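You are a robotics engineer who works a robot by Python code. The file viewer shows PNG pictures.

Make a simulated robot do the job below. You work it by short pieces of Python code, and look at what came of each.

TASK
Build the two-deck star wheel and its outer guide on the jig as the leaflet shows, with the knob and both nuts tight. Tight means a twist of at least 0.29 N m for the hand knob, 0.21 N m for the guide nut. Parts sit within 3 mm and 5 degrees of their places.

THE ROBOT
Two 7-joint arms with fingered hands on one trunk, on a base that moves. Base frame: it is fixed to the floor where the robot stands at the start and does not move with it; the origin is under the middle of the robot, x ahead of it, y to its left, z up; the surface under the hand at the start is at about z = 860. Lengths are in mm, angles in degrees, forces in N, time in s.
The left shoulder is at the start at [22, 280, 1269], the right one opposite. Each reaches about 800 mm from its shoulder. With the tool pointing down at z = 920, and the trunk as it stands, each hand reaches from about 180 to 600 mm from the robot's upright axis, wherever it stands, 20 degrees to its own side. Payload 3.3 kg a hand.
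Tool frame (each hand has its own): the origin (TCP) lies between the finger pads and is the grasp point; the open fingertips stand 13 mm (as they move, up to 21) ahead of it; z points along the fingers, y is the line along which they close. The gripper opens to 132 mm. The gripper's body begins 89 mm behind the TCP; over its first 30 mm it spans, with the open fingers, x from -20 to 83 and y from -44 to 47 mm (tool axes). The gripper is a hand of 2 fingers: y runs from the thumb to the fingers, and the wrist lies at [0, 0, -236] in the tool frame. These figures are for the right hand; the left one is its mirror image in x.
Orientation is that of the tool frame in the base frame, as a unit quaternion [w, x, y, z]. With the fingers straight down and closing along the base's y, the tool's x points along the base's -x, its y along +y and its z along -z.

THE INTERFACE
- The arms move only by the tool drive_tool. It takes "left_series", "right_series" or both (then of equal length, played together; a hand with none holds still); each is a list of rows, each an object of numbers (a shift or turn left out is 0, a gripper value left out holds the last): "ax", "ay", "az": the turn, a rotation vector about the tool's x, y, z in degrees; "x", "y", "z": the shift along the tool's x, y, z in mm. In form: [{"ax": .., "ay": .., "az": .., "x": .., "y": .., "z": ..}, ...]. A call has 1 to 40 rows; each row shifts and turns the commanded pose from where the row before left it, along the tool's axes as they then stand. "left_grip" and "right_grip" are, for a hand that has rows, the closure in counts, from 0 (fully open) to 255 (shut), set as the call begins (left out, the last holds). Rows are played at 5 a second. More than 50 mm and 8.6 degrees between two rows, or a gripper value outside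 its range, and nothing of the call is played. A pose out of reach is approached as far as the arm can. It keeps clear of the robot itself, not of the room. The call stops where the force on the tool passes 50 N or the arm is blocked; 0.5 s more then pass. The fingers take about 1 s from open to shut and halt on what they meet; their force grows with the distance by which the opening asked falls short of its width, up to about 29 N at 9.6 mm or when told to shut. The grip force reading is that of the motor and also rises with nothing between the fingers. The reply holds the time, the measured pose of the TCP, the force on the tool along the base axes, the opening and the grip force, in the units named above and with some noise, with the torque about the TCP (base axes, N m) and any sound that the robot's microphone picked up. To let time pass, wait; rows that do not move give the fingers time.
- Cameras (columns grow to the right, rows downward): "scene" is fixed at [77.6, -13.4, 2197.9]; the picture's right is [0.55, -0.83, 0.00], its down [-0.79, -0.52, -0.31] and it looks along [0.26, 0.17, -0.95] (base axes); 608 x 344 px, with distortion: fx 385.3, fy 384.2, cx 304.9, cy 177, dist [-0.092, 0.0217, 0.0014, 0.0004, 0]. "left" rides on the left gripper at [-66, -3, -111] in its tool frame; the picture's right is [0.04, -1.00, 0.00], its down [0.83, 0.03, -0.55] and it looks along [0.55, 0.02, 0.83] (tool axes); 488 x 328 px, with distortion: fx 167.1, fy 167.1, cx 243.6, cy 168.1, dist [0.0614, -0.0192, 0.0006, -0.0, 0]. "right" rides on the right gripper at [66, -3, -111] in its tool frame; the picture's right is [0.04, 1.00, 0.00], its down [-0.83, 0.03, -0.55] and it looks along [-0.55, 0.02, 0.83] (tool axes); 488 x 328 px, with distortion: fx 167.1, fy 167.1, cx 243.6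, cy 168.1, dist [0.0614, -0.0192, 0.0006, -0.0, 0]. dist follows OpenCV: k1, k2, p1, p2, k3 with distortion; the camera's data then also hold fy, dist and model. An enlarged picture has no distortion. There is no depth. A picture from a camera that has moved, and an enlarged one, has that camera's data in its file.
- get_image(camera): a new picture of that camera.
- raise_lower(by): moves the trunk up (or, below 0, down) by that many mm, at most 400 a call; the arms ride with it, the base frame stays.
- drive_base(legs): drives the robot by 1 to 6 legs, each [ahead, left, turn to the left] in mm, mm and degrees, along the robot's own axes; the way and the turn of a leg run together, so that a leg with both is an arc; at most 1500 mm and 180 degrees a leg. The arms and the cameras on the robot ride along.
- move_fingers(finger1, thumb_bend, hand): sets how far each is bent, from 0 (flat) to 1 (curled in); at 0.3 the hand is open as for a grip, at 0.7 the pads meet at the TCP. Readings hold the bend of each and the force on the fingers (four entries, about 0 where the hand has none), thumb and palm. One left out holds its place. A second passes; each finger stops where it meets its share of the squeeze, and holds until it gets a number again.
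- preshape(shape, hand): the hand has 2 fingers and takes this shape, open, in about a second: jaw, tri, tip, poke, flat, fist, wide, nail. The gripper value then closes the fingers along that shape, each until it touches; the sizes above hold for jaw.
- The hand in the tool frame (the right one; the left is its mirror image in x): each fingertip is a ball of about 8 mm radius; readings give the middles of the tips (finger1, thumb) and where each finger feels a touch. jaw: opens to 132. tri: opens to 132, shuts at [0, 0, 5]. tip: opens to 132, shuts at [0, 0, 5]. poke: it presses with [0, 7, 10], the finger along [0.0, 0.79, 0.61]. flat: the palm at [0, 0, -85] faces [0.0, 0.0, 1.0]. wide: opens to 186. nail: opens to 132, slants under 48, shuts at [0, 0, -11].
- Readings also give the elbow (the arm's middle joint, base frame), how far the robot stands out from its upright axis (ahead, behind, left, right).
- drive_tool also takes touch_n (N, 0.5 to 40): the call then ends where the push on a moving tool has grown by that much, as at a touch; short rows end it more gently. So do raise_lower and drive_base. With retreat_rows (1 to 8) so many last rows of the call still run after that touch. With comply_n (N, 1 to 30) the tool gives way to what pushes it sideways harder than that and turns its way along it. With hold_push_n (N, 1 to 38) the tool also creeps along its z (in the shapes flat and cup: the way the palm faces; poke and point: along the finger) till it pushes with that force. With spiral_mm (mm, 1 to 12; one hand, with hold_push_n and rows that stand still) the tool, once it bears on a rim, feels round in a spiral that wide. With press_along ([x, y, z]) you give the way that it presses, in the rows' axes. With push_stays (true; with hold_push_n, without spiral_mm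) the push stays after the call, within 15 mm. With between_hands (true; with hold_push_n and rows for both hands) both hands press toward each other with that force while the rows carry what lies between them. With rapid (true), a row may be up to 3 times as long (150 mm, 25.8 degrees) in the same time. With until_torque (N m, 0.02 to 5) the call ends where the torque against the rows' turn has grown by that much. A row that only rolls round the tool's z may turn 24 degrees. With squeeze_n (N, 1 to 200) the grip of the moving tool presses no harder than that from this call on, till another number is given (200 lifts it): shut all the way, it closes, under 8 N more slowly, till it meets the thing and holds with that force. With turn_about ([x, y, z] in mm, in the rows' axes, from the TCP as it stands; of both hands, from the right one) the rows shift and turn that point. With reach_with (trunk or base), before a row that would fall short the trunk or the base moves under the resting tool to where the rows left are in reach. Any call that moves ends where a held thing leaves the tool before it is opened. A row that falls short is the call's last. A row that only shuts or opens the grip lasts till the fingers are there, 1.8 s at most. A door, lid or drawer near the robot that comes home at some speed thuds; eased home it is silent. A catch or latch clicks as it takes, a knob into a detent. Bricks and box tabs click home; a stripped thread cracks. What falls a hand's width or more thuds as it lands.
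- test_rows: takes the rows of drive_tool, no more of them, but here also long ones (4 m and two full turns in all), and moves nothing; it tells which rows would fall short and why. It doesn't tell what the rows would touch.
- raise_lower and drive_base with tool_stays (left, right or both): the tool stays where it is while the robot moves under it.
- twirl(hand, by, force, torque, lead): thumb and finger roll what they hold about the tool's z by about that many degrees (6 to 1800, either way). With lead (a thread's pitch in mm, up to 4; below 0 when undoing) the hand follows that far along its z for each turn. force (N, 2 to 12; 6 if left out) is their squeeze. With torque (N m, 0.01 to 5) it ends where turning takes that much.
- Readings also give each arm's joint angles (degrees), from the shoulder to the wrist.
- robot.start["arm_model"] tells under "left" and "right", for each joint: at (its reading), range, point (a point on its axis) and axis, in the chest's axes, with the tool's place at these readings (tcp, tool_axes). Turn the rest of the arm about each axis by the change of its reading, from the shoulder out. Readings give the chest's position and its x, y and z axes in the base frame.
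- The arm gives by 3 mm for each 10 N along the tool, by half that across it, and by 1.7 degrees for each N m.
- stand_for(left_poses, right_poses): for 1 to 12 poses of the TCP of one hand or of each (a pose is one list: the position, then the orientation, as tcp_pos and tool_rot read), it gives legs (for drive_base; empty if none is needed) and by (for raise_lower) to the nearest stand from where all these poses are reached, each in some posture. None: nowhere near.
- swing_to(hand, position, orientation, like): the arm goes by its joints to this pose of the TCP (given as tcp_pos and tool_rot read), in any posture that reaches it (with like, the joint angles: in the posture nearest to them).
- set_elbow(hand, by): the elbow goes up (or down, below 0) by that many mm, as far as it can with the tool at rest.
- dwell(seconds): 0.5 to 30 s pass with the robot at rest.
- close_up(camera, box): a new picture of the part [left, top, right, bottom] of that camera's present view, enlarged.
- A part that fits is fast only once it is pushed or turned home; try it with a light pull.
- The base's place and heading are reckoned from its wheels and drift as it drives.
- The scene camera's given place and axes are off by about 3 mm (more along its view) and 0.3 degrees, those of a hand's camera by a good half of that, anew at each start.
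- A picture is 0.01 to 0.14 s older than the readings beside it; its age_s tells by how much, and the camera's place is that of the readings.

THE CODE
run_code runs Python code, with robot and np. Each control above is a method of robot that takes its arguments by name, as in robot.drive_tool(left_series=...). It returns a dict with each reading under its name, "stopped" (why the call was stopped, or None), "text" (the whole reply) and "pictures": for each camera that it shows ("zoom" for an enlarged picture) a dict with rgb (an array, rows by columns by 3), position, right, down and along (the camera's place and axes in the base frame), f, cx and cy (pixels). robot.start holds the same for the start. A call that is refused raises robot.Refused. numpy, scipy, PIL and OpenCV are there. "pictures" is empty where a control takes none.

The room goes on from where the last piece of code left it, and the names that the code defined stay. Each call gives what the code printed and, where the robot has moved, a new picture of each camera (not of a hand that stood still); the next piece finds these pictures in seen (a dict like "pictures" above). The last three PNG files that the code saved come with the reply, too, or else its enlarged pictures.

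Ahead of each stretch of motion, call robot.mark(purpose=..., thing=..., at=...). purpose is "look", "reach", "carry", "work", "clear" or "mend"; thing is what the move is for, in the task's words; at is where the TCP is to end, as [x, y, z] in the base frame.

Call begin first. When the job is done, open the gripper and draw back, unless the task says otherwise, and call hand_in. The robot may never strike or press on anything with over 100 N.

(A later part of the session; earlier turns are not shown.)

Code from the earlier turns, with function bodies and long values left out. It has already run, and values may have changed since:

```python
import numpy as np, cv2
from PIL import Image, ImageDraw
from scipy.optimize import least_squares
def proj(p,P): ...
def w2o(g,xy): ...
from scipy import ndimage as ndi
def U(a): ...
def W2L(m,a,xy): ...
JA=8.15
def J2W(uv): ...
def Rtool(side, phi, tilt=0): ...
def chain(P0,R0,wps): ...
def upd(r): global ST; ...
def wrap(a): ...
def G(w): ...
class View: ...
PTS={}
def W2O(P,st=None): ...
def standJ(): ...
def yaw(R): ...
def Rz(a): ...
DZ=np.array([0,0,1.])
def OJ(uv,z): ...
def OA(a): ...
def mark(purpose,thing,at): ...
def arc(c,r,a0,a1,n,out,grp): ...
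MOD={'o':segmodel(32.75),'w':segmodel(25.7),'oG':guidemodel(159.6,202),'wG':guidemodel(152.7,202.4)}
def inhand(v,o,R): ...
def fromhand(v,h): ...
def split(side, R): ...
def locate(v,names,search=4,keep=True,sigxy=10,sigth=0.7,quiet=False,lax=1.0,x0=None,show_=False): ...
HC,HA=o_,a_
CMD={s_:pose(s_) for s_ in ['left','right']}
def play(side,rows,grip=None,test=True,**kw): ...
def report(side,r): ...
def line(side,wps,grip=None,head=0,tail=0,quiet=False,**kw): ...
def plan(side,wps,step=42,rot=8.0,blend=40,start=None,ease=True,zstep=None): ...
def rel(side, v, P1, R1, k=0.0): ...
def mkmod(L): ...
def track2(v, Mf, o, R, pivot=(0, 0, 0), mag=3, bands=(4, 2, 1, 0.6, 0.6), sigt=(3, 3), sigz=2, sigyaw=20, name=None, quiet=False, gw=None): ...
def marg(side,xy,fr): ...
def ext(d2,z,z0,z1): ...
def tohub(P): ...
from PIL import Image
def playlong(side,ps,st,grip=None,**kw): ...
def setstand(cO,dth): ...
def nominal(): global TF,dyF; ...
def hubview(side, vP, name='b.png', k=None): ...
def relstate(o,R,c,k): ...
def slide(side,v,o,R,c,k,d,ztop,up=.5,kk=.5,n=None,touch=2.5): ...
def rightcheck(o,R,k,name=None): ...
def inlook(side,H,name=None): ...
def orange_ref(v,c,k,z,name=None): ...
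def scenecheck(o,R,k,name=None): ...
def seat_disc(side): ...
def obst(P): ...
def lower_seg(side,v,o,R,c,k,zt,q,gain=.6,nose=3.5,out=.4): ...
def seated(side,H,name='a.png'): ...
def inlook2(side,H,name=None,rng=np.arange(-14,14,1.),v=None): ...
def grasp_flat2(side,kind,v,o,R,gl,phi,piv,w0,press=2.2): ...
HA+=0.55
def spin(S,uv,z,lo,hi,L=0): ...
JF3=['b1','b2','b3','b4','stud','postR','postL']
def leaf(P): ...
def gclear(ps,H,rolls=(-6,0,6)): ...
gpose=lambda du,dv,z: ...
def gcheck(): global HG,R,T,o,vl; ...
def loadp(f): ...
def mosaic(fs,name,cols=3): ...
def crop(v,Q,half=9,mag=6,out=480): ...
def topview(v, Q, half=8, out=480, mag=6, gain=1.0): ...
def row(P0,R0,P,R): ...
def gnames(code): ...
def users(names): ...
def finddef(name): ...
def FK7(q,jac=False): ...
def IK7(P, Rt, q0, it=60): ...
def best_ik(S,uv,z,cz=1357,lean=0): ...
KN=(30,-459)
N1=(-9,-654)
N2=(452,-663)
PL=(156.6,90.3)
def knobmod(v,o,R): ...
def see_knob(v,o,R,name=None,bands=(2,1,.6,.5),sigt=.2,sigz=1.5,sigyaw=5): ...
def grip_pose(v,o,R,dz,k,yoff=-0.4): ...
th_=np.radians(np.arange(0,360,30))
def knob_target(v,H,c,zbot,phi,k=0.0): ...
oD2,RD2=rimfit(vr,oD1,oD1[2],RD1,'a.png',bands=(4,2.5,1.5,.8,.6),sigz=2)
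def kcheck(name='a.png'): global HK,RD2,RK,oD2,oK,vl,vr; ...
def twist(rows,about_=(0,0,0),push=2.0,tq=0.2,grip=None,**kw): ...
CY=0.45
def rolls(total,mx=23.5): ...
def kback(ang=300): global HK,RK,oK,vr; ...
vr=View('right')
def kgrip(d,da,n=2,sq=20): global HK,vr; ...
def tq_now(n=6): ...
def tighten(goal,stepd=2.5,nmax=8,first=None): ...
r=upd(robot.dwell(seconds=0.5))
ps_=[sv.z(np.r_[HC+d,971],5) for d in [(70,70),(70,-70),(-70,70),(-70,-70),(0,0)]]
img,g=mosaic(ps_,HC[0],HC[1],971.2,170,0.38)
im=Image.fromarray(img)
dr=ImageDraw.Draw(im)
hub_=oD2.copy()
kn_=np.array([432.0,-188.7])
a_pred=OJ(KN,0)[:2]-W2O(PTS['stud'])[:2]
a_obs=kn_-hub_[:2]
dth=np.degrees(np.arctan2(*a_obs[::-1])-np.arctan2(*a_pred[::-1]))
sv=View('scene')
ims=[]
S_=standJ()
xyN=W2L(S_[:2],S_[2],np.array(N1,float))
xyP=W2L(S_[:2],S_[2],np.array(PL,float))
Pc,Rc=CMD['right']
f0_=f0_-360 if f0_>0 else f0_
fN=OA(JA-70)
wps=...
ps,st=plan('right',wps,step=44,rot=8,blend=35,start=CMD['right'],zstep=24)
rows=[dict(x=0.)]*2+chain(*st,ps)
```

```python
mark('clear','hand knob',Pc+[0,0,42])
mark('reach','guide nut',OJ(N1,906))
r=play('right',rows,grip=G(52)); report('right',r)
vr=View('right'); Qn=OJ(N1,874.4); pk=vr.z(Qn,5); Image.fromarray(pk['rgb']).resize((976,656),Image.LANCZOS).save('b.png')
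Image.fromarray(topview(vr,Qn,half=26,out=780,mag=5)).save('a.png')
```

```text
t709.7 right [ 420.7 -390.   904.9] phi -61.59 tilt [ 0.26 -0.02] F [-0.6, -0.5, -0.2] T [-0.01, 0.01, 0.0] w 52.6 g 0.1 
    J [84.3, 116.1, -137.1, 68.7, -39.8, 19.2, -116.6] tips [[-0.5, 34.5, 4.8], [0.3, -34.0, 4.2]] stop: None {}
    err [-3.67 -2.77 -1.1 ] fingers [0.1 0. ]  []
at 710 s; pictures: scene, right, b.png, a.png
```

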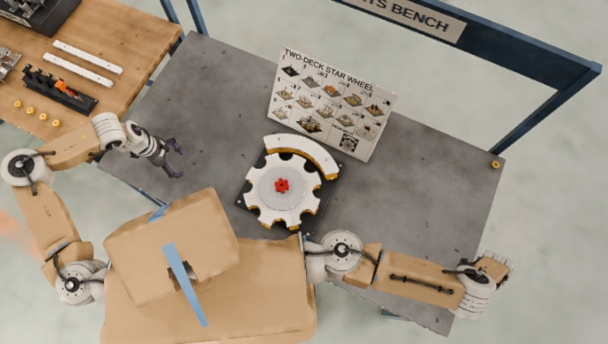

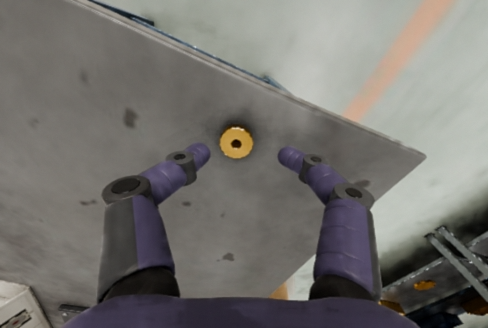

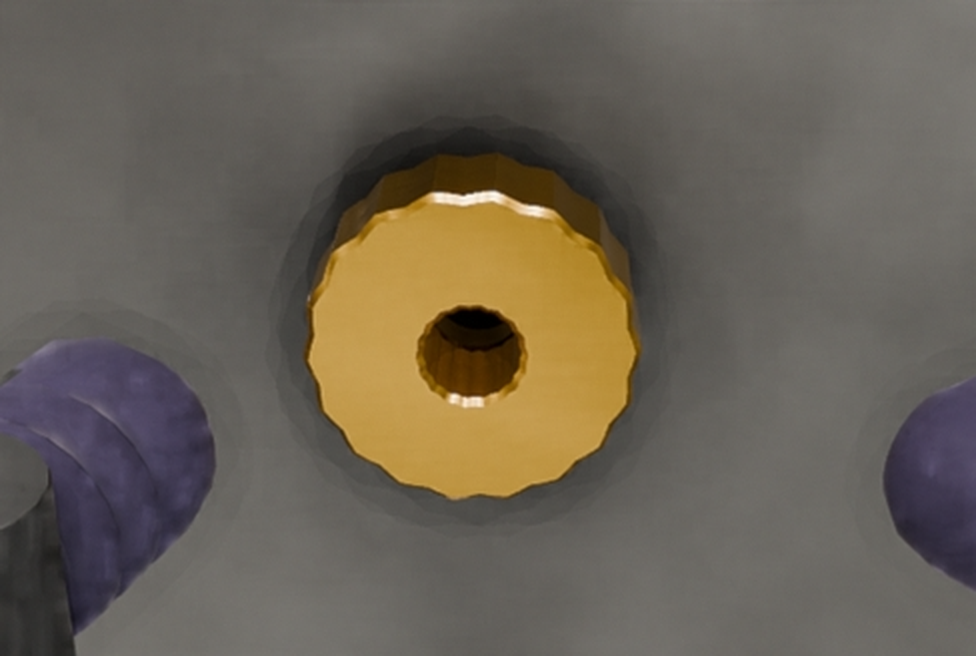

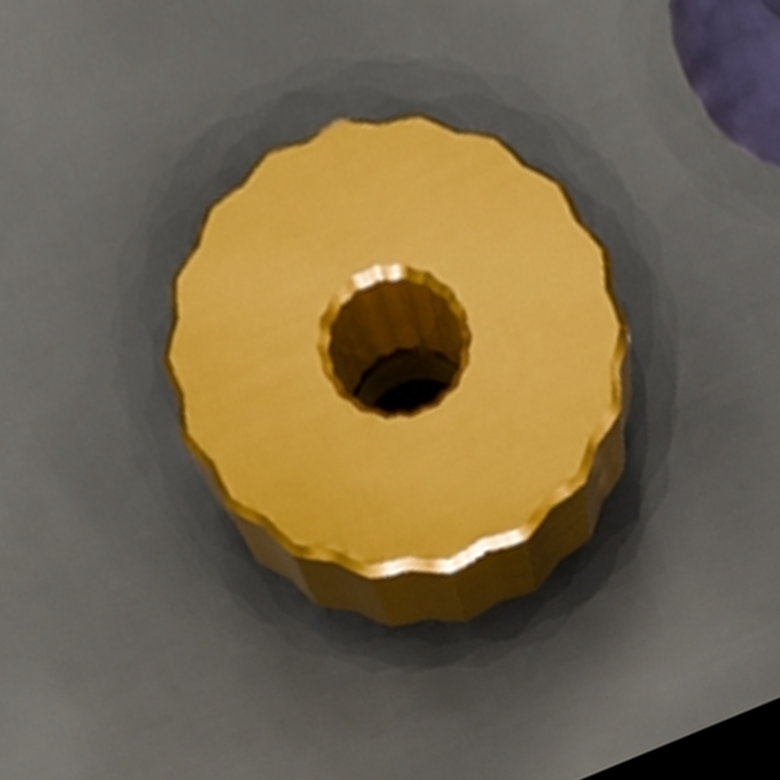

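```python
NP=dict(r=15.,a=0.2,ch=0.55,h=4.95,H=15.)
def nutmod(v,o,R):
    C=R.T@(v.p['position']-o); L=[]
    for t in np.arange(0,360,5.):
        n=np.r_[U(t),0]; rr=NP['r']-NP['a']*(1-np.cos(np.radians(18*t))); X=rr*n
        if (C-X)@n>15: L.append((X-NP['ch']*.5*n-[0,0,NP['ch']*.5],n,1))
        elif (C-X)@n<-15: L.append((X-.25*n-[0,0,.25],n,0))
    for X,N,g in arc((0,0,-.25),NP['h']-.25,0,350,36,-1,2): L.append((X,N,2))
    return mkmod(L)
def see_nut(v,o,R,name=None,bands=(2,1,.6,.5),sigt=.2,sigz=1.,sigyaw=8,quiet=False): return track2(v,nutmod,o,R,mag=5,sigt=(sigt,sigt),sigz=sigz,sigyaw=sigyaw,bands=bands,name=name,gw=[1,.5,1],quiet=quiet)
def outline(v,Q,mag=6):
    # yellow/grey border along rays in the level plane through Q
    p=v.z(Q,mag); t=np.arange(0,360,2.); s=np.arange(11,22,.03); X=Q+s[None,:,None]*np.stack([np.cos(np.radians(t)),np.sin(np.radians(t)),0*t],1)[:,None]
    q=proj(p,X); I=p['rgb'].astype(float); y=ndi.map_coordinates(I[...,0]-I[...,2],[q[...,1],q[...,0]],order=1,mode='nearest'); lum=ndi.map_coordinates(I[...,0],[q[...,1],q[...,0]],order=1,mode='nearest')
    g=-ndi.gaussian_filter1d(y,4,axis=1,order=1); rr=s[g.argmax(1)]; return t,rr
sv=View('scene')
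for v_,Q in((sv,np.r_[J2W(N2),875]),(vr,Qn+[0,0,.6])):
    t_,rr=outline(v_,Q); E=Q[:2]+rr[:,None]*np.stack([np.cos(np.radians(t_)),np.sin(np.radians(t_))],1)
    so=least_squares(lambda x:np.linalg.norm(E-x[:2],axis=1)-x[2],np.r_[Q[:2],15],loss='cauchy',f_scale=.25); print(v_.cam,so.x,np.std(so.fun),v_.p['position'])
    ph=np.angle((np.clip(so.fun,-.4,.4)*np.exp(18j*np.radians(t_))).sum()); print('knurl phase',np.degrees(ph)/18,2*abs((np.clip(so.fun,-.4,.4)*np.exp(18j*np.radians(t_))).mean()))
oN,RN=see_nut(vr,np.r_[so.x[:2],875],Rz(np.degrees(ph)/18),'a.png',sigz=5)
```

```text
scene [ 885.33 -341.81   15.15] 0.5917103544765678 [  78.37  -12.9  2198.3 ]
knurl phase -0.7420353842760397 0.006693934303258139
right [ 424.46 -384.57   15.12] 0.6562367656013685 [ 451.86 -445.1  1015.19]
knurl phase 4.800217190425235 0.0911677088885642
track2 ['24/36:+0.04', '12/25:+0.11', '31/36:+0.13'] pivot [ 425.17 -385.69  878.02] yaw 4.81 tilt [ 0.03 -0.03]
at 710 s; pictures: a.png
```

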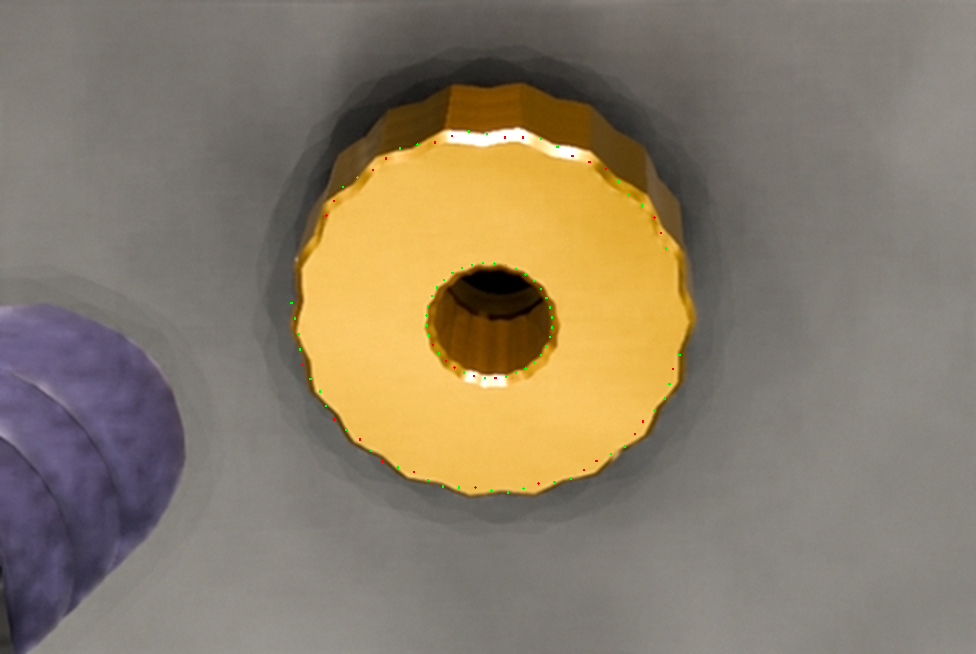

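```python
NP.update(a=0.25,H=16.5)
for a0 in(-5.2,):
    oN,RN=see_nut(vr,oN,Rz(a0),'a.png',sigz=5,bands=(1,.6,.5,.4))
print('nut in tool',vr.R.T@(oN-vr.P))
vl=View('left'); Q2=OJ(N2,870); pk=vl.z(Q2,6); q=proj(pk,Q2[None])[0]; print(q,pk['f']/np.linalg.norm(Q2-pk['position']),np.degrees(np.arcsin((pk['position'][2]-870)/np.linalg.norm(Q2-pk['position']))))
acc=np.mean([vl.z(Q2,6)['rgb'].astype(float) for i in range(6)],0).astype(np.uint8)
Image.fromarray(acc).transform((800,800),Image.EXTENT,(q[0]-25,q[1]-25,q[0]+25,q[1]+25),Image.BICUBIC).rotate(180).save('b.png')
```

```text
track2 ['33/36:-0.05', '22/25:+0.07', '27/36:+0.10'] pivot [ 425.33 -386.49  879.61] yaw -5.20 tilt [ 0.04 -0.02]
nut in tool [-0.76 -5.96 24.76]
[243.64 165.7 ] 0.8147148909246219 12.570805323645951
at 710 s; pictures: a.png, b.png
```

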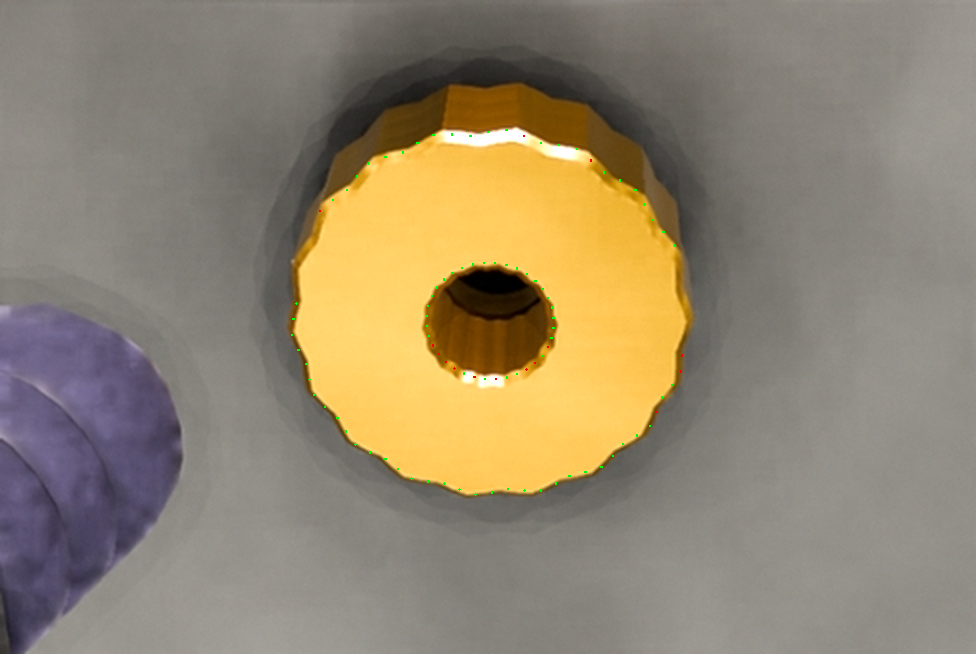

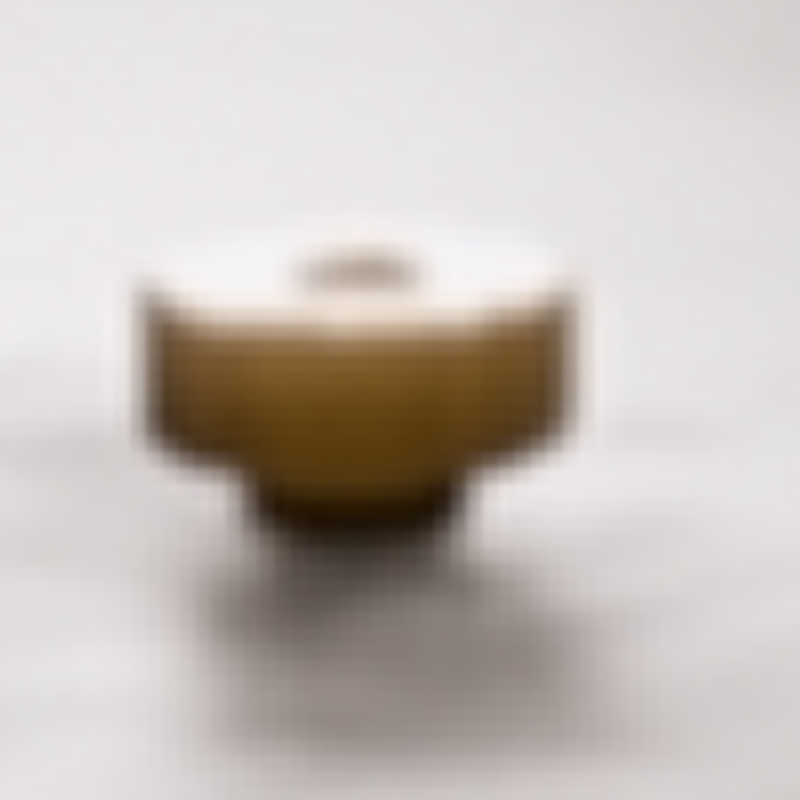

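```python
NP.update(H=18.)
def nut_pose(v,o,R,dz,k):
    f=split('right',v.R)[0]; f=f+(yaw(R)+10-(f+90)+10)%20-10; Rt=Rtool('right',f); return rel('right',v,o+dz*DZ-Rt@[0,CY,0],Rt,k)
Pn,Rn=nut_pose(vr,oN,RN,-1.0,0.5); Pc,Rc=CMD['right']; mark('reach','guide nut',oN-1.5*DZ)
r=line('right',[(Pc+(Pn-Pc)*[.7,.7,.2],Rn,1),(Pc+(Pn-Pc)*[1,1,.55],Rn,1),(Pc+(Pn-Pc)*[1,1,.88],Rn,1),(Pn,Rn,1)],grip=G(46),quiet=True)
vr=View('right'); oN,RN=see_nut(vr,oN,RN,None,bands=(3,1.5,.6,.4),sigz=3); d_=vr.R.T@(oN-vr.P); print('nut in tool',d_,r['right_force'])
if abs(d_[0])>1.0 or abs(d_[1]-CY)>2:
    r=play('right',[dict(x=float(d_[0]*.85),y=float((d_[1]-CY)*.85),z=float(d_[2]+1.5)*.7)]); vr=View('right'); oN,RN=see_nut(vr,oN,RN,None,bands=(3,1.5,.6,.4),sigz=3); d_=vr.R.T@(oN-vr.P); print('nut in tool',d_)
assert abs(d_[0])<1.5 and abs(d_[1])<2.5 and abs(d_[2]+1.5)<2
r=play('right',[dict(x=float(d_[0]*.7),y=float((d_[1]-CY)*.7),z=float((d_[2]+1.5)*.7))]+[dict(x=0.)]*4,grip=255,squeeze_n=14); report('right',r); print(r.get('right_touch'))
vr=View('right'); oN,RN=see_nut(vr,oN,RN,'a.png',bands=(2,1,.6,.4),sigt=3,sigz=3); HN=inhand(vr,oN,RN); print('in hand',HN[0],np.degrees(np.arcsin(HN[1][:2,2])))
```

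```text
track2 ['32/36:-0.02', '23/24:+0.13', '27/36:+0.24'] pivot [ 425.3  -386.02  879.48] yaw -5.20 tilt [ 0.08 -0.06]
nut in tool [ 2.64 -2.4   0.97] [0.6, -0.4, 0.7]
track2 ['33/36:-0.04', '22/25:+0.05', '23/36:+0.17'] pivot [ 425.03 -385.02  879.17] yaw -5.20 tilt [ 0.12 -0.09]
nut in tool [ 0.01  0.06 -1.22]
t713.3 right [ 425.3 -384.7  877.8] phi -65.09 tilt [0.06 0.1 ] F [0.3, 0.2, 0.4] T [0.02, 0.01, 0.03] w 25.4 g 13.8 
    J [101.4, 116.0, -146.8, 60.7, -45.2, 16.2, -119.7] tips [[-0.3, 21.6, 5.2], [-0.4, -19.3, 3.9]] stop: None {}
    err [-0.31  0.42 -0.04] fingers [12.5 12.5] [0.26, 0.17, 0.19] []
[[0.3, 15.5, 5.6], [-0.7, -13.5, 4.2]]
track2 ['33/36:+0.02', '24/25:+0.02', '21/36:+0.21'] pivot [ 423.33 -385.34  878.69] yaw -5.23 tilt [-0.26 -1.3 ]
in hand [-0.35  1.78 -0.66] [1.01 0.72]
at 713 s; pictures: scene, right, a.png
```

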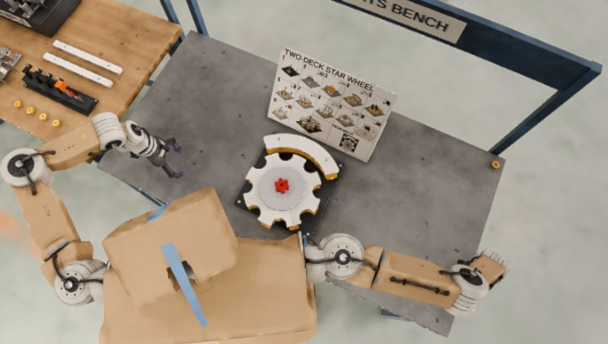

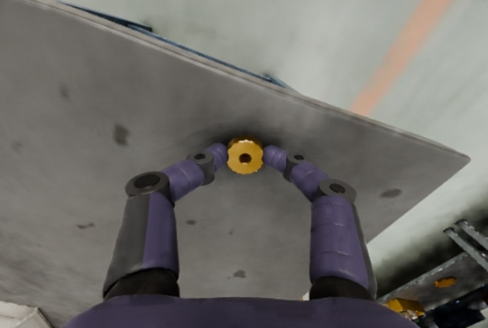

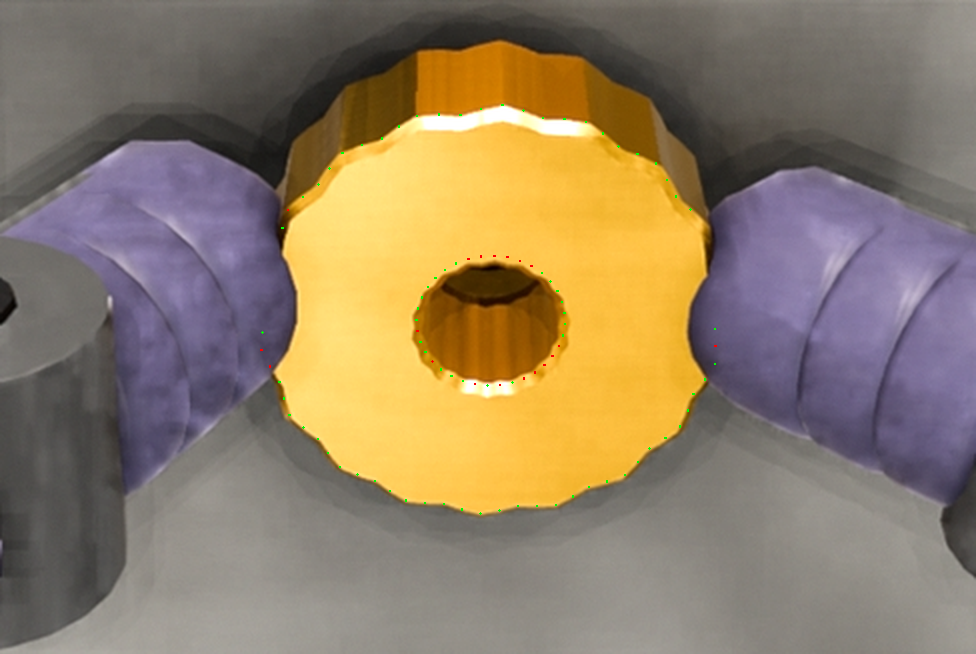

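```python
def nutmod(v,o,R):
    C=R.T@(v.p['position']-o); L=[]; ty=R.T@v.R[:,1] if v.cam=='right' else np.zeros(3); held=NHELD[0]
    for t in np.arange(0,360,5.):
        n=np.r_[U(t),0]; rr=NP['r']-NP['a']*(1-np.cos(np.radians(18*t))); X=rr*n
        if held and abs(n@ty)>0.87: continue
        if (C-X)@n>15: L.append((X-NP['ch']*.5*n-[0,0,NP['ch']*.5],n,1))
        elif (C-X)@n<-15: L.append((X-.25*n-[0,0,.25],n,0))
    for X,N,g in arc((0,0,0),1.,0,350,36,-1,2):
        if (C@X)>20: L.append((X*4.5-[0,0,.4],N,2))
        elif (C@X)<-5: L.append((X*4.32-[0,0,.6],N,2))
    return mkmod(L)
NHELD=[True]
oN,RN=see_nut(vr,oN,RN,'a.png',bands=(1,.6,.4),sigt=3,sigz=3); HN=inhand(vr,oN,RN); print('in hand',HN[0],np.degrees(np.arcsin(HN[1][:2,2])))
Pc,Rc=CMD['right']; f0_=split('right',Rc)[0]; plO=W2O(PTS['postL'])
wps=[(Pc+[0,0,35],f0_,(0,0)),(OJ((95,-490),960),f0_+14,(0,0)),(OJ((165,-290),1012),f0_+30,(0,0)),(OJ((172,-90),1022),f0_+48,(0,0)),(np.r_[plO[:2],1010],f0_+66,(0,0))]
ps,st=plan('right',wps,step=27,rot=4,blend=50,start=CMD['right'],zstep=14)
NPTS=np.array([[r_*np.cos(t),r_*np.sin(t),z_] for t in th_ for r_,z_ in((15,0),(15,-12),(8,-18),(30,-14))])
def nclear(ps,H):
    cl={}
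    for P_,R_ in ps:
        W=P_+(H[0]+NPTS@H[1].T)@R_.T; S_=tohub(W); D=obst(S_); rr=np.hypot(S_[:,0],S_[:,1])
        D['wguide']=ext(np.maximum(np.abs(rr-181)-23,np.radians(np.abs(np.degrees(np.arctan2(S_[:,1],S_[:,0])))-48)*180),S_[:,2],961,971); D['knob']=ext(rr-26,S_[:,2],980,1013); D['leaflet']=leaf(W)
        for k,d in D.items():
            if k!='plate': cl[k]=min(cl.get(k,999),round(float(d.min()),1))
    return cl
print(len(ps),nclear(ps[3:],HN),nclear(ps[3:-4],HN)); print(robot.test_rows(right_series=chain(*st,ps)[:40])['text'][:300])
```

```text
track2 ['25/25:-0.04', '23/24:+0.09', '27/31:-0.08'] pivot [ 423.8  -386.12  880.5 ] yaw -5.32 tilt [-0.77  0.64]
in hand [ 0.56  1.68 -2.47] [-0.97  0.36]
35 {'guide': 83.1, 'deck': 89.2, 'block': 76.5, 'hub': 118.0, 'post': 15.4, 'white': 31.0, 'wguide': 23.3, 'knob': 109.6, 'leaflet': 148.1} {'guide': 88.5, 'deck': 92.2, 'block': 79.3, 'hub': 118.0, 'post': 26.2, 'white': 32.5, 'wguide': 28.6, 'knob': 109.6, 'leaflet': 148.1}
every row is in reach
right fingertips at the last pose, as now bent (base frame): [[472.0, 352.0, 1005.0], [471.0, 392.0, 1006.0]]
at 713 s; pictures: scene, a.png
```

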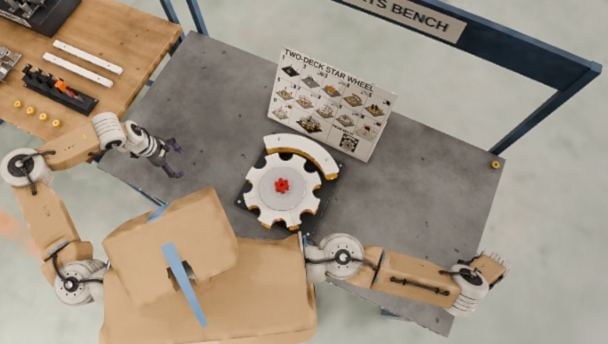

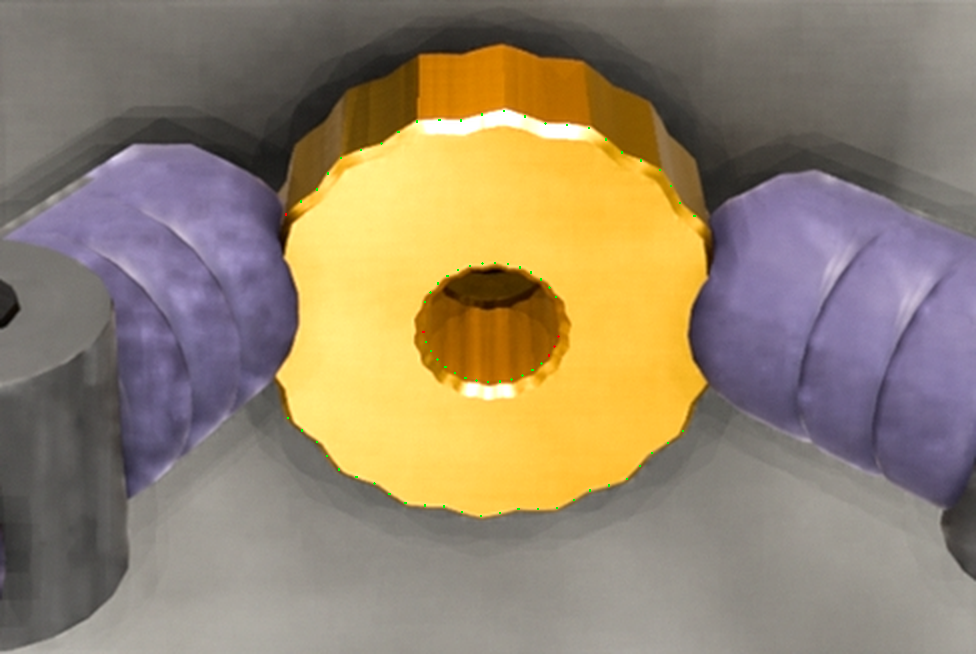

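```python
mark('carry','guide nut',np.r_[plO[:2],1010])
r=playlong('right',ps,st)
HN=(np.array([0.05,1.7,-1.45]),vr.R.T@Rz(yaw(RN)))
vr=View('right'); oN,RN=see_nut(vr,*fromhand(vr,HN),'a.png',bands=(2,1,.6,.4),sigt=.7,sigz=.5); HN=inhand(vr,oN,RN); print('in hand',HN[0],np.degrees(np.arcsin(HN[1][:2,2])))
T2,dy2=locate(vr,JF3,search=5,keep=False,sigxy=10,sigth=1)
pk=vr.z(plO,2.5); Image.fromarray(pk['rgb']).resize((976,656),Image.LANCZOS).save('c.png')
vl=View('left'); pk=vl.z(plO+[0,0,12],6); Image.fromarray(pk['rgb'][64:264,94:394]).resize((900,600),Image.LANCZOS).rotate(180).save('b.png')
```

```text
t721.5 right [ 471.7  374.6 1009.7] phi 0.69 tilt [ 0.12 -0.11] F [-0.1, -1.0, -0.1] T [0.05, 0.04, -0.03] w 25.3 g 14.5 
    J [96.2, 4.1, -118.3, 55.8, -69.7, 20.2, -85.6] tips [[-0.3, 21.6, 5.2], [-0.4, -19.3, 3.9]] stop: None {}
    err [ 1.63  0.7  -0.3 ] fingers [12.5 12.4]  []
track2 ['23/24:-0.01', '12/24:-0.24', '26/32:-0.07'] pivot [ 471.89  372.63 1010.88] yaw 58.15 tilt [-0.67 -0.09]
in hand [ 0.09  1.64 -1.49] [-0.59  0.2 ]
located b3:0.41 b4:0.31 postR:0.35 b1:0.52 shift [-0.5  -1.53  0.32 -0.07  0.03  0.35]
at 722 s; pictures: scene, right, a.png, c.png, b.png
```

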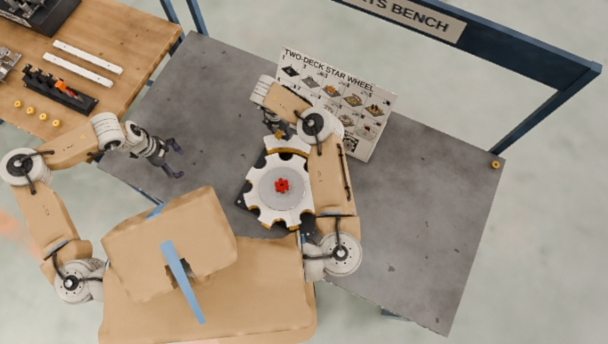

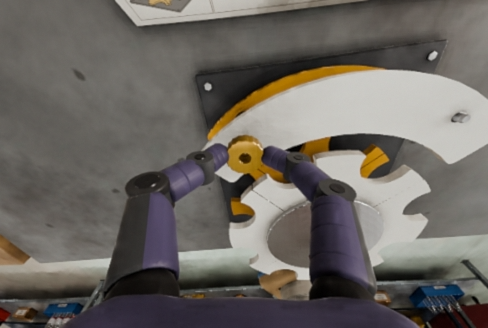

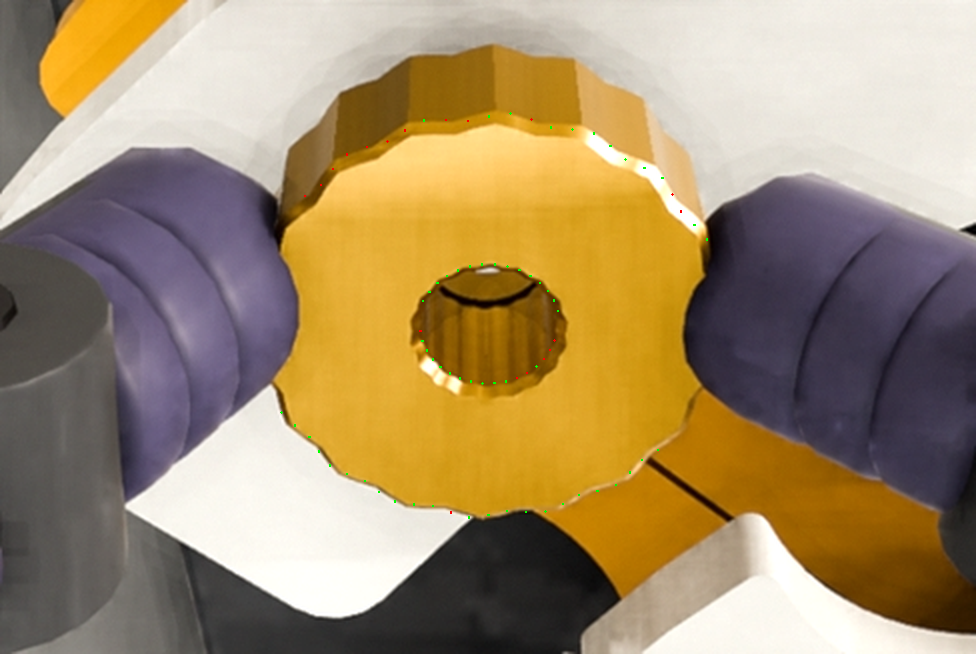

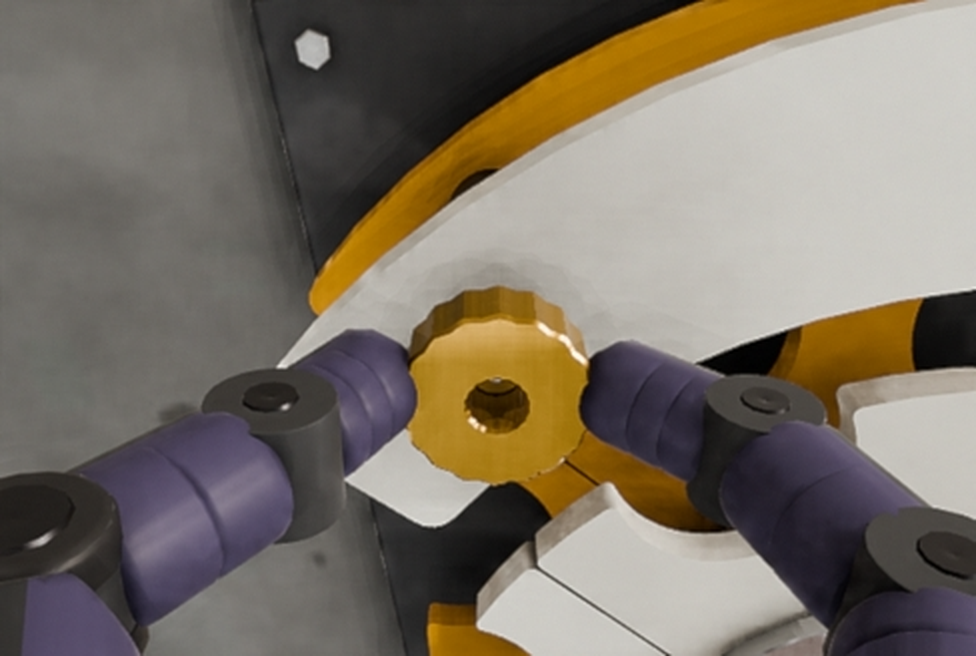

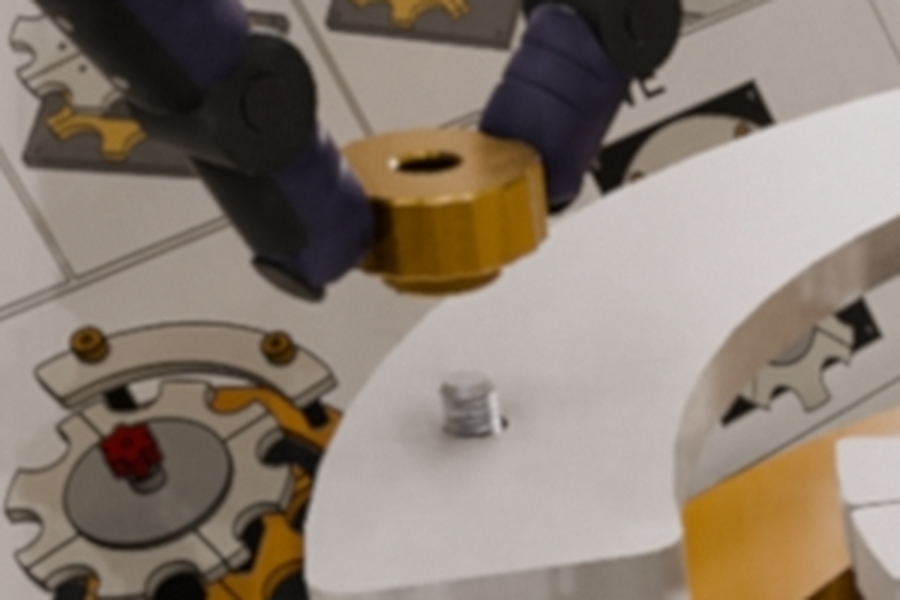

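```python
def nutside(v,o,R):
    C=R.T@(v.p['position']-o); L=[]; a=np.degrees(np.arctan2(C[1],C[0]))
    L+=arc((0,0,-.3),4.6,0,345,24,-1,0)
    L+=arc((0,0,-11.8),14.6,a-55,a+55,20,1,1)
    L+=arc((0,0,-17.9),NP['rc'],a-70,a+70,16,1,2)
    L+=arc((0,0,-.3),14.5,a+125,a+235,16,1,3)
    return mkmod(L)
NP['rc']=8.
def side_check(post,name='b.png',oN_=None):
    global vl
    vl=View('left'); P0=post.copy(); pk=vl.z(P0+[0,0,10],6)
    q,rr,e=vl.circ(P0,3.0,1,search=4); print('post tip (left cam)',q,rr,e)
    return pk,q
plR=T2(PTS['postL']); og,Rg=track2(vr,lambda *a_:MOD['wG'],plR-Rz(8.4)@[157.6,91,7.6],Rz(8.4),pivot=(157.6,91,0),sigt=(.3,.3),sigz=2,sigyaw=2,bands=(3,2,1.2,.8,.6))
nb=oN+RN@[0,0,-18]; print('post by jig',plR,'hole by guide',og+Rg@[157.6,91,0],'nut bottom',nb)
vl=View('left'); pk=vl.z(plR+[0,0,12],6)
Image.fromarray(pk['rgb']).resize((488*3,328*3),Image.LANCZOS).save('b.png'); print(proj(pk,np.array([plR,plR+[0,0,15],plR+[0,0,33],nb,oN]))*3+1, pk['f']/np.linalg.norm(plR-pk['position'])*3)
```

```text
track2 ['38/72:-0.06', '18/70:+0.31', '11/20:-0.04', '21/70:-0.02'] pivot [471.08 372.28 972.74] yaw 8.57 tilt [ 0.52 -0.37]
post by jig [469.56 372.32 979.12] hole by guide [471.08 372.28 972.74] nut bottom [472.1  372.66 992.88]
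[[723.5  413.13]
 [739.62 517.59]
 [759.89 648.96]
 [752.3  511.88]
 [771.62 642.27]] 6.690209540370227
at 722 s; pictures: b.png
```

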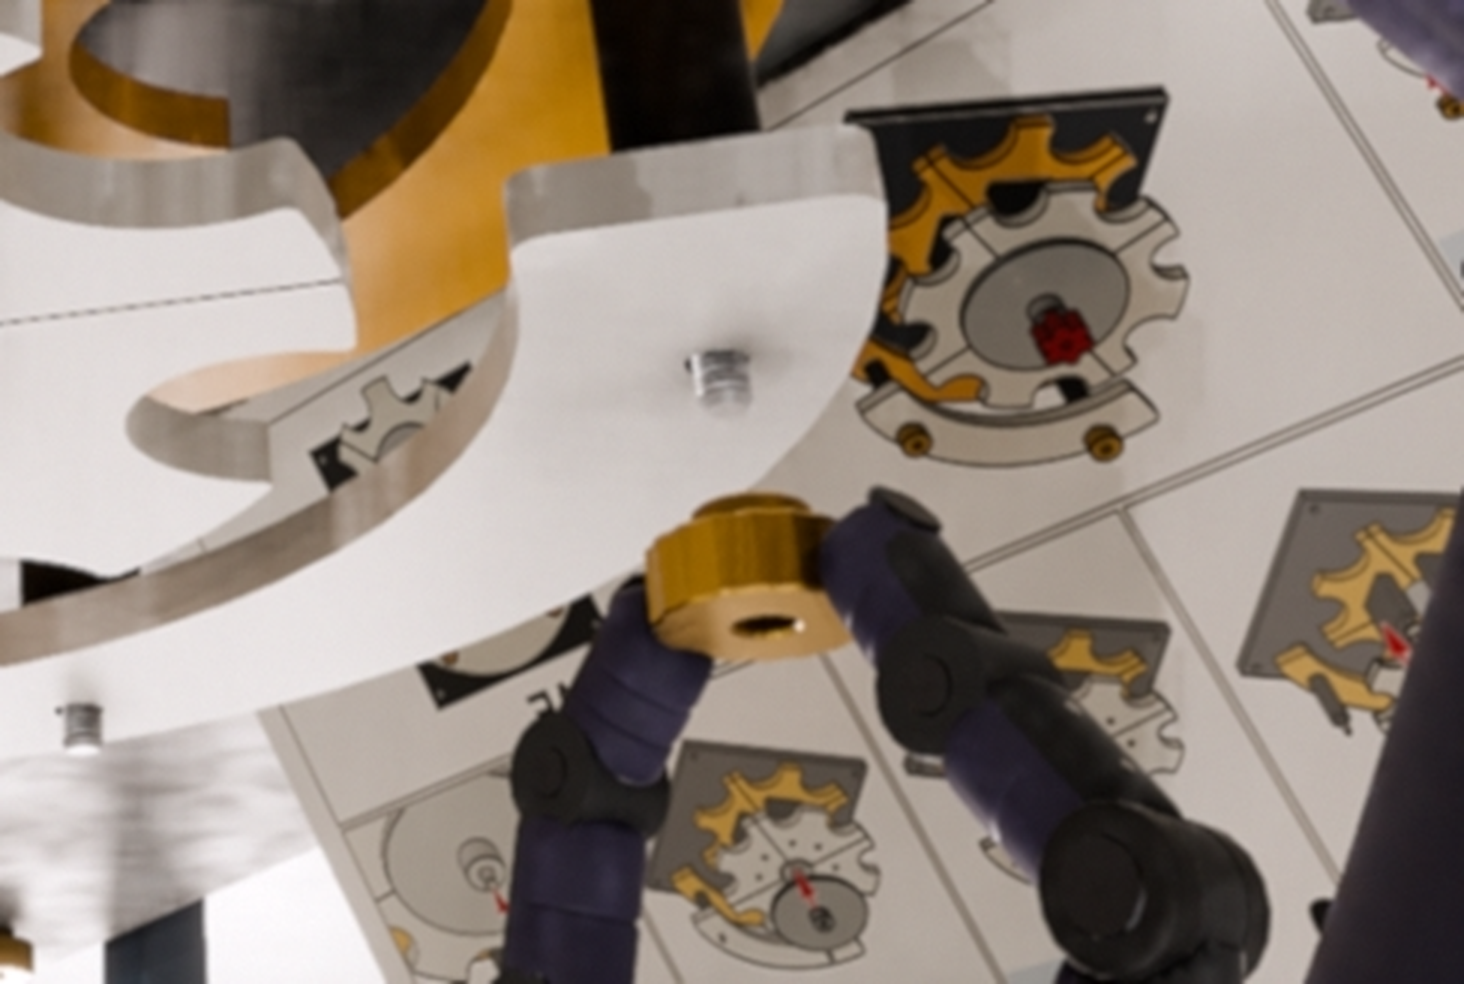

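```python
def nut_target(v,H,c,gap,phi,k=0.0,post_bias=0):
    Rt=Rtool('right',phi); e=np.array([0,CY,0.]); return rel('right',v,c-v.R@e+gap*DZ-Rt@(H[0]-e+H[1]@[0,0,-18]),Rt,k)
Pn,Rn=nut_target(vr,HN,plR,4.5,0.69+75,0.2); Pc,Rc=CMD['right']
rows=[dict(az=-a) for a in(12,22,22,12)]; Rm=Rc@Rz(-68)
rows+=chain(Pc,Rm,[(Pc+(Pn-Pc)*[.6,.6,.4],Rm@Rz(-5)),(Pc+(Pn-Pc)*[1,1,.8],Rn),(Pn,Rn)])
mark('carry','guide nut',Pn)
r=play('right',rows); report('right',r)
def ncheck(post,name='b.png',show=True):
    global vr,oN,RN,HN,T2,vl,plR
    vr=View('right'); oN,RN=see_nut(vr,*fromhand(vr,HN),None,bands=(2,1,.6,.4),sigt=.5,sigz=.4); HN=inhand(vr,oN,RN); print('in hand',HN[0],np.degrees(np.arcsin(HN[1][:2,2])))
    T2,dy2=locate(vr,[f for f in JF3 if f not in(post,'stud')],search=4,keep=False,sigxy=6,sigth=.5); pl=T2(PTS[post]); d=oN+RN@[0,0,-18]-pl; print('nut bottom - post tip',d)
    if show:
        vl=View('left'); pk=vl.z(plR+[0,0,12],6); q=proj(pk,(plR+[0,0,8])[None])[0]
        Image.fromarray(pk['rgb']).transform((1000,800),Image.EXTENT,(q[0]-62.5,q[1]-50,q[0]+62.5,q[1]+50),Image.BICUBIC).save(name)
        print('line of the post in the picture',(proj(pk,np.array([plR,plR+[0,0,20]]))+.5-q+[62.5,50])*8,'px/mm',pk['f']/((plR-pk['position'])@pk['along'])*8)
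    return d
d_=ncheck('postL')
```

```text
t723.3 right [ 467.4  371.3 1000.1] phi 75.78 tilt [-0.18 -0.14] F [-0.4, -0.5, -0.7] T [0.03, 0.01, -0.01] w 25.3 g 13.7 
    J [102.5, 2.2, -135.7, 65.3, -51.9, 28.9, -146.4] tips [[-0.3, 21.6, 5.2], [-0.4, -19.3, 3.9]] stop: None {}
    err [-0.65 -1.4  -0.15] fingers [12.5 12.5]  []
track2 ['20/24:-0.06', '14/24:-0.16', '19/31:-0.09'] pivot [ 468.65  370.5  1001.64] yaw 133.28 tilt [ 0.23 -1.15]
in hand [-0.35  1.66 -1.13] [-1.24  0.41]
located b1:0.21 b4:0.15 postR:0.14 shift [-0.06 -0.21  0.07  0.07  0.05  0.28]
nut bottom - post tip [-1.4  -2.86  4.77]
line of the post in the picture [[481.37 257.09]
 [538.92 630.64]] px/mm 18.84393504069199
at 723 s; pictures: scene, right, b.png
```

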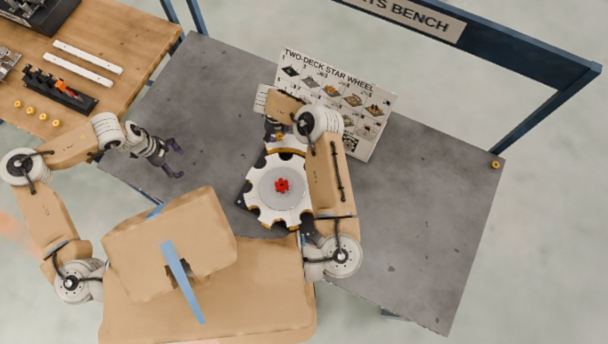

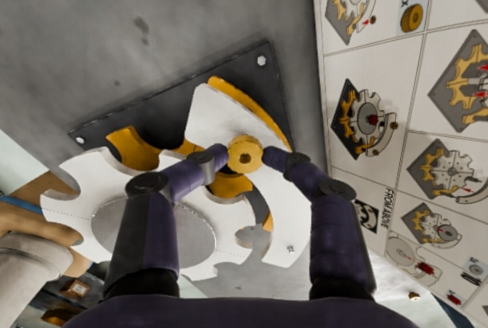

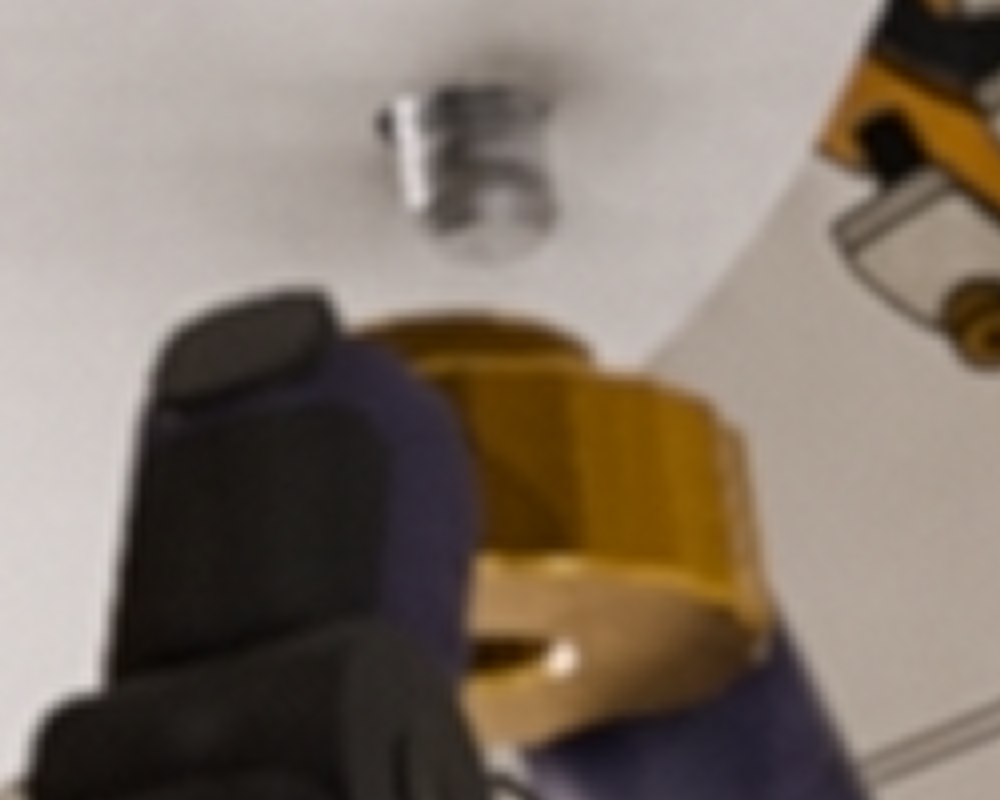

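```python
Pc,Rc=CMD['right']
r=line('right',[(Pc+[1.2,2.3,-1.8],Rc,2)],quiet=True)
d_=ncheck('postL')
```

```text
track2 ['23/24:+0.03', '15/24:-0.14', '23/31:-0.06'] pivot [470.54 373.03 999.63] yaw 133.26 tilt [ 0.52 -1.48]
in hand [-0.45  1.66 -0.96] [-1.53  0.75]
located b1:0.21 b4:0.14 postR:0.13 shift [0.51 0.22 0.4  0.06 0.05 0.32]
nut bottom - post tip [-0.19 -0.64  2.43]
line of the post in the picture [[481.36 257.1 ]
 [538.93 630.63]] px/mm 18.84263094726052
at 724 s; pictures: scene, b.png
```

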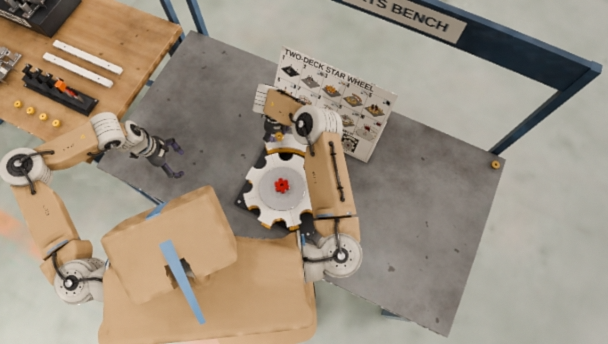

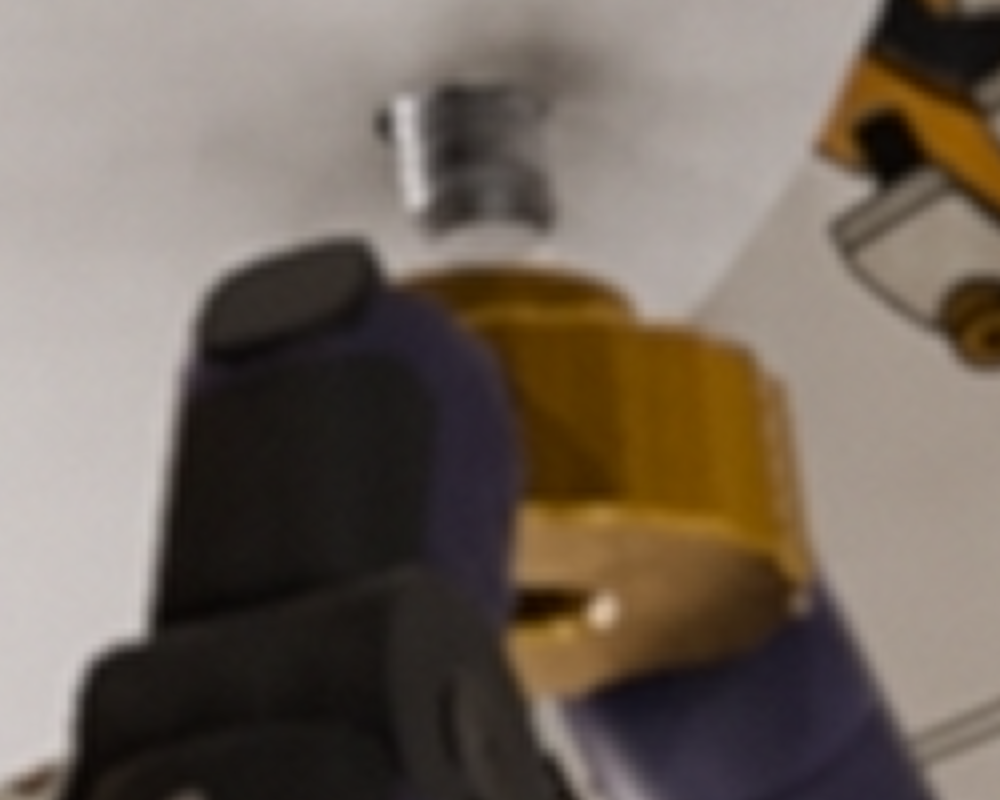

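```python
Pc,Rc=CMD['right']
r=line('right',[(Pc+[0.3,0.9,-1.0],Rc,1),(Pc+[0.3,0.9,-8.],Rc,7)],touch_n=2.5)
HN=(np.array([0.0,1.66,-1.45]),vr.R.T@Rz(yaw(RN)))
d_=ncheck('postL')
```

```text
t726.5 right [468.9 375.7 991. ] phi 75.78 tilt [-0.18 -0.14] F [-1.9, -0.6, 1.6] T [0.01, 0.04, -0.01] w 25.1 g 13.9 
    J [100.8, 0.8, -136.7, 62.1, -51.2, 29.7, -147.1] tips [[0.0, 19.6, 5.0], [-0.4, -19.3, 3.9]] stop: stopped in row 8 (right hand): the force on the tool changed by as much as was asked; the commanded pose now lies on the row's line, as far along as the tool got {}
    err [-0.31  0.92  0.  ] fingers [12.6 14.3]  []
track2 ['15/24:-0.02', '17/24:-0.17', '22/32:-0.08'] pivot [469.94 374.02 992.73] yaw 135.24 tilt [ 0.24 -0.06]
in hand [-1.04  1.42 -1.47] [-0.23  0.16]
located b1:0.21 b4:0.13 postR:0.14 shift [-0.2  -0.11 -0.02  0.07  0.06  0.37]
nut bottom - post tip [ 0.01  0.22 -4.05]
line of the post in the picture [[481.32 256.93]
 [538.99 630.88]] px/mm 18.862123780147016
at 727 s; pictures: scene, right, b.png
```

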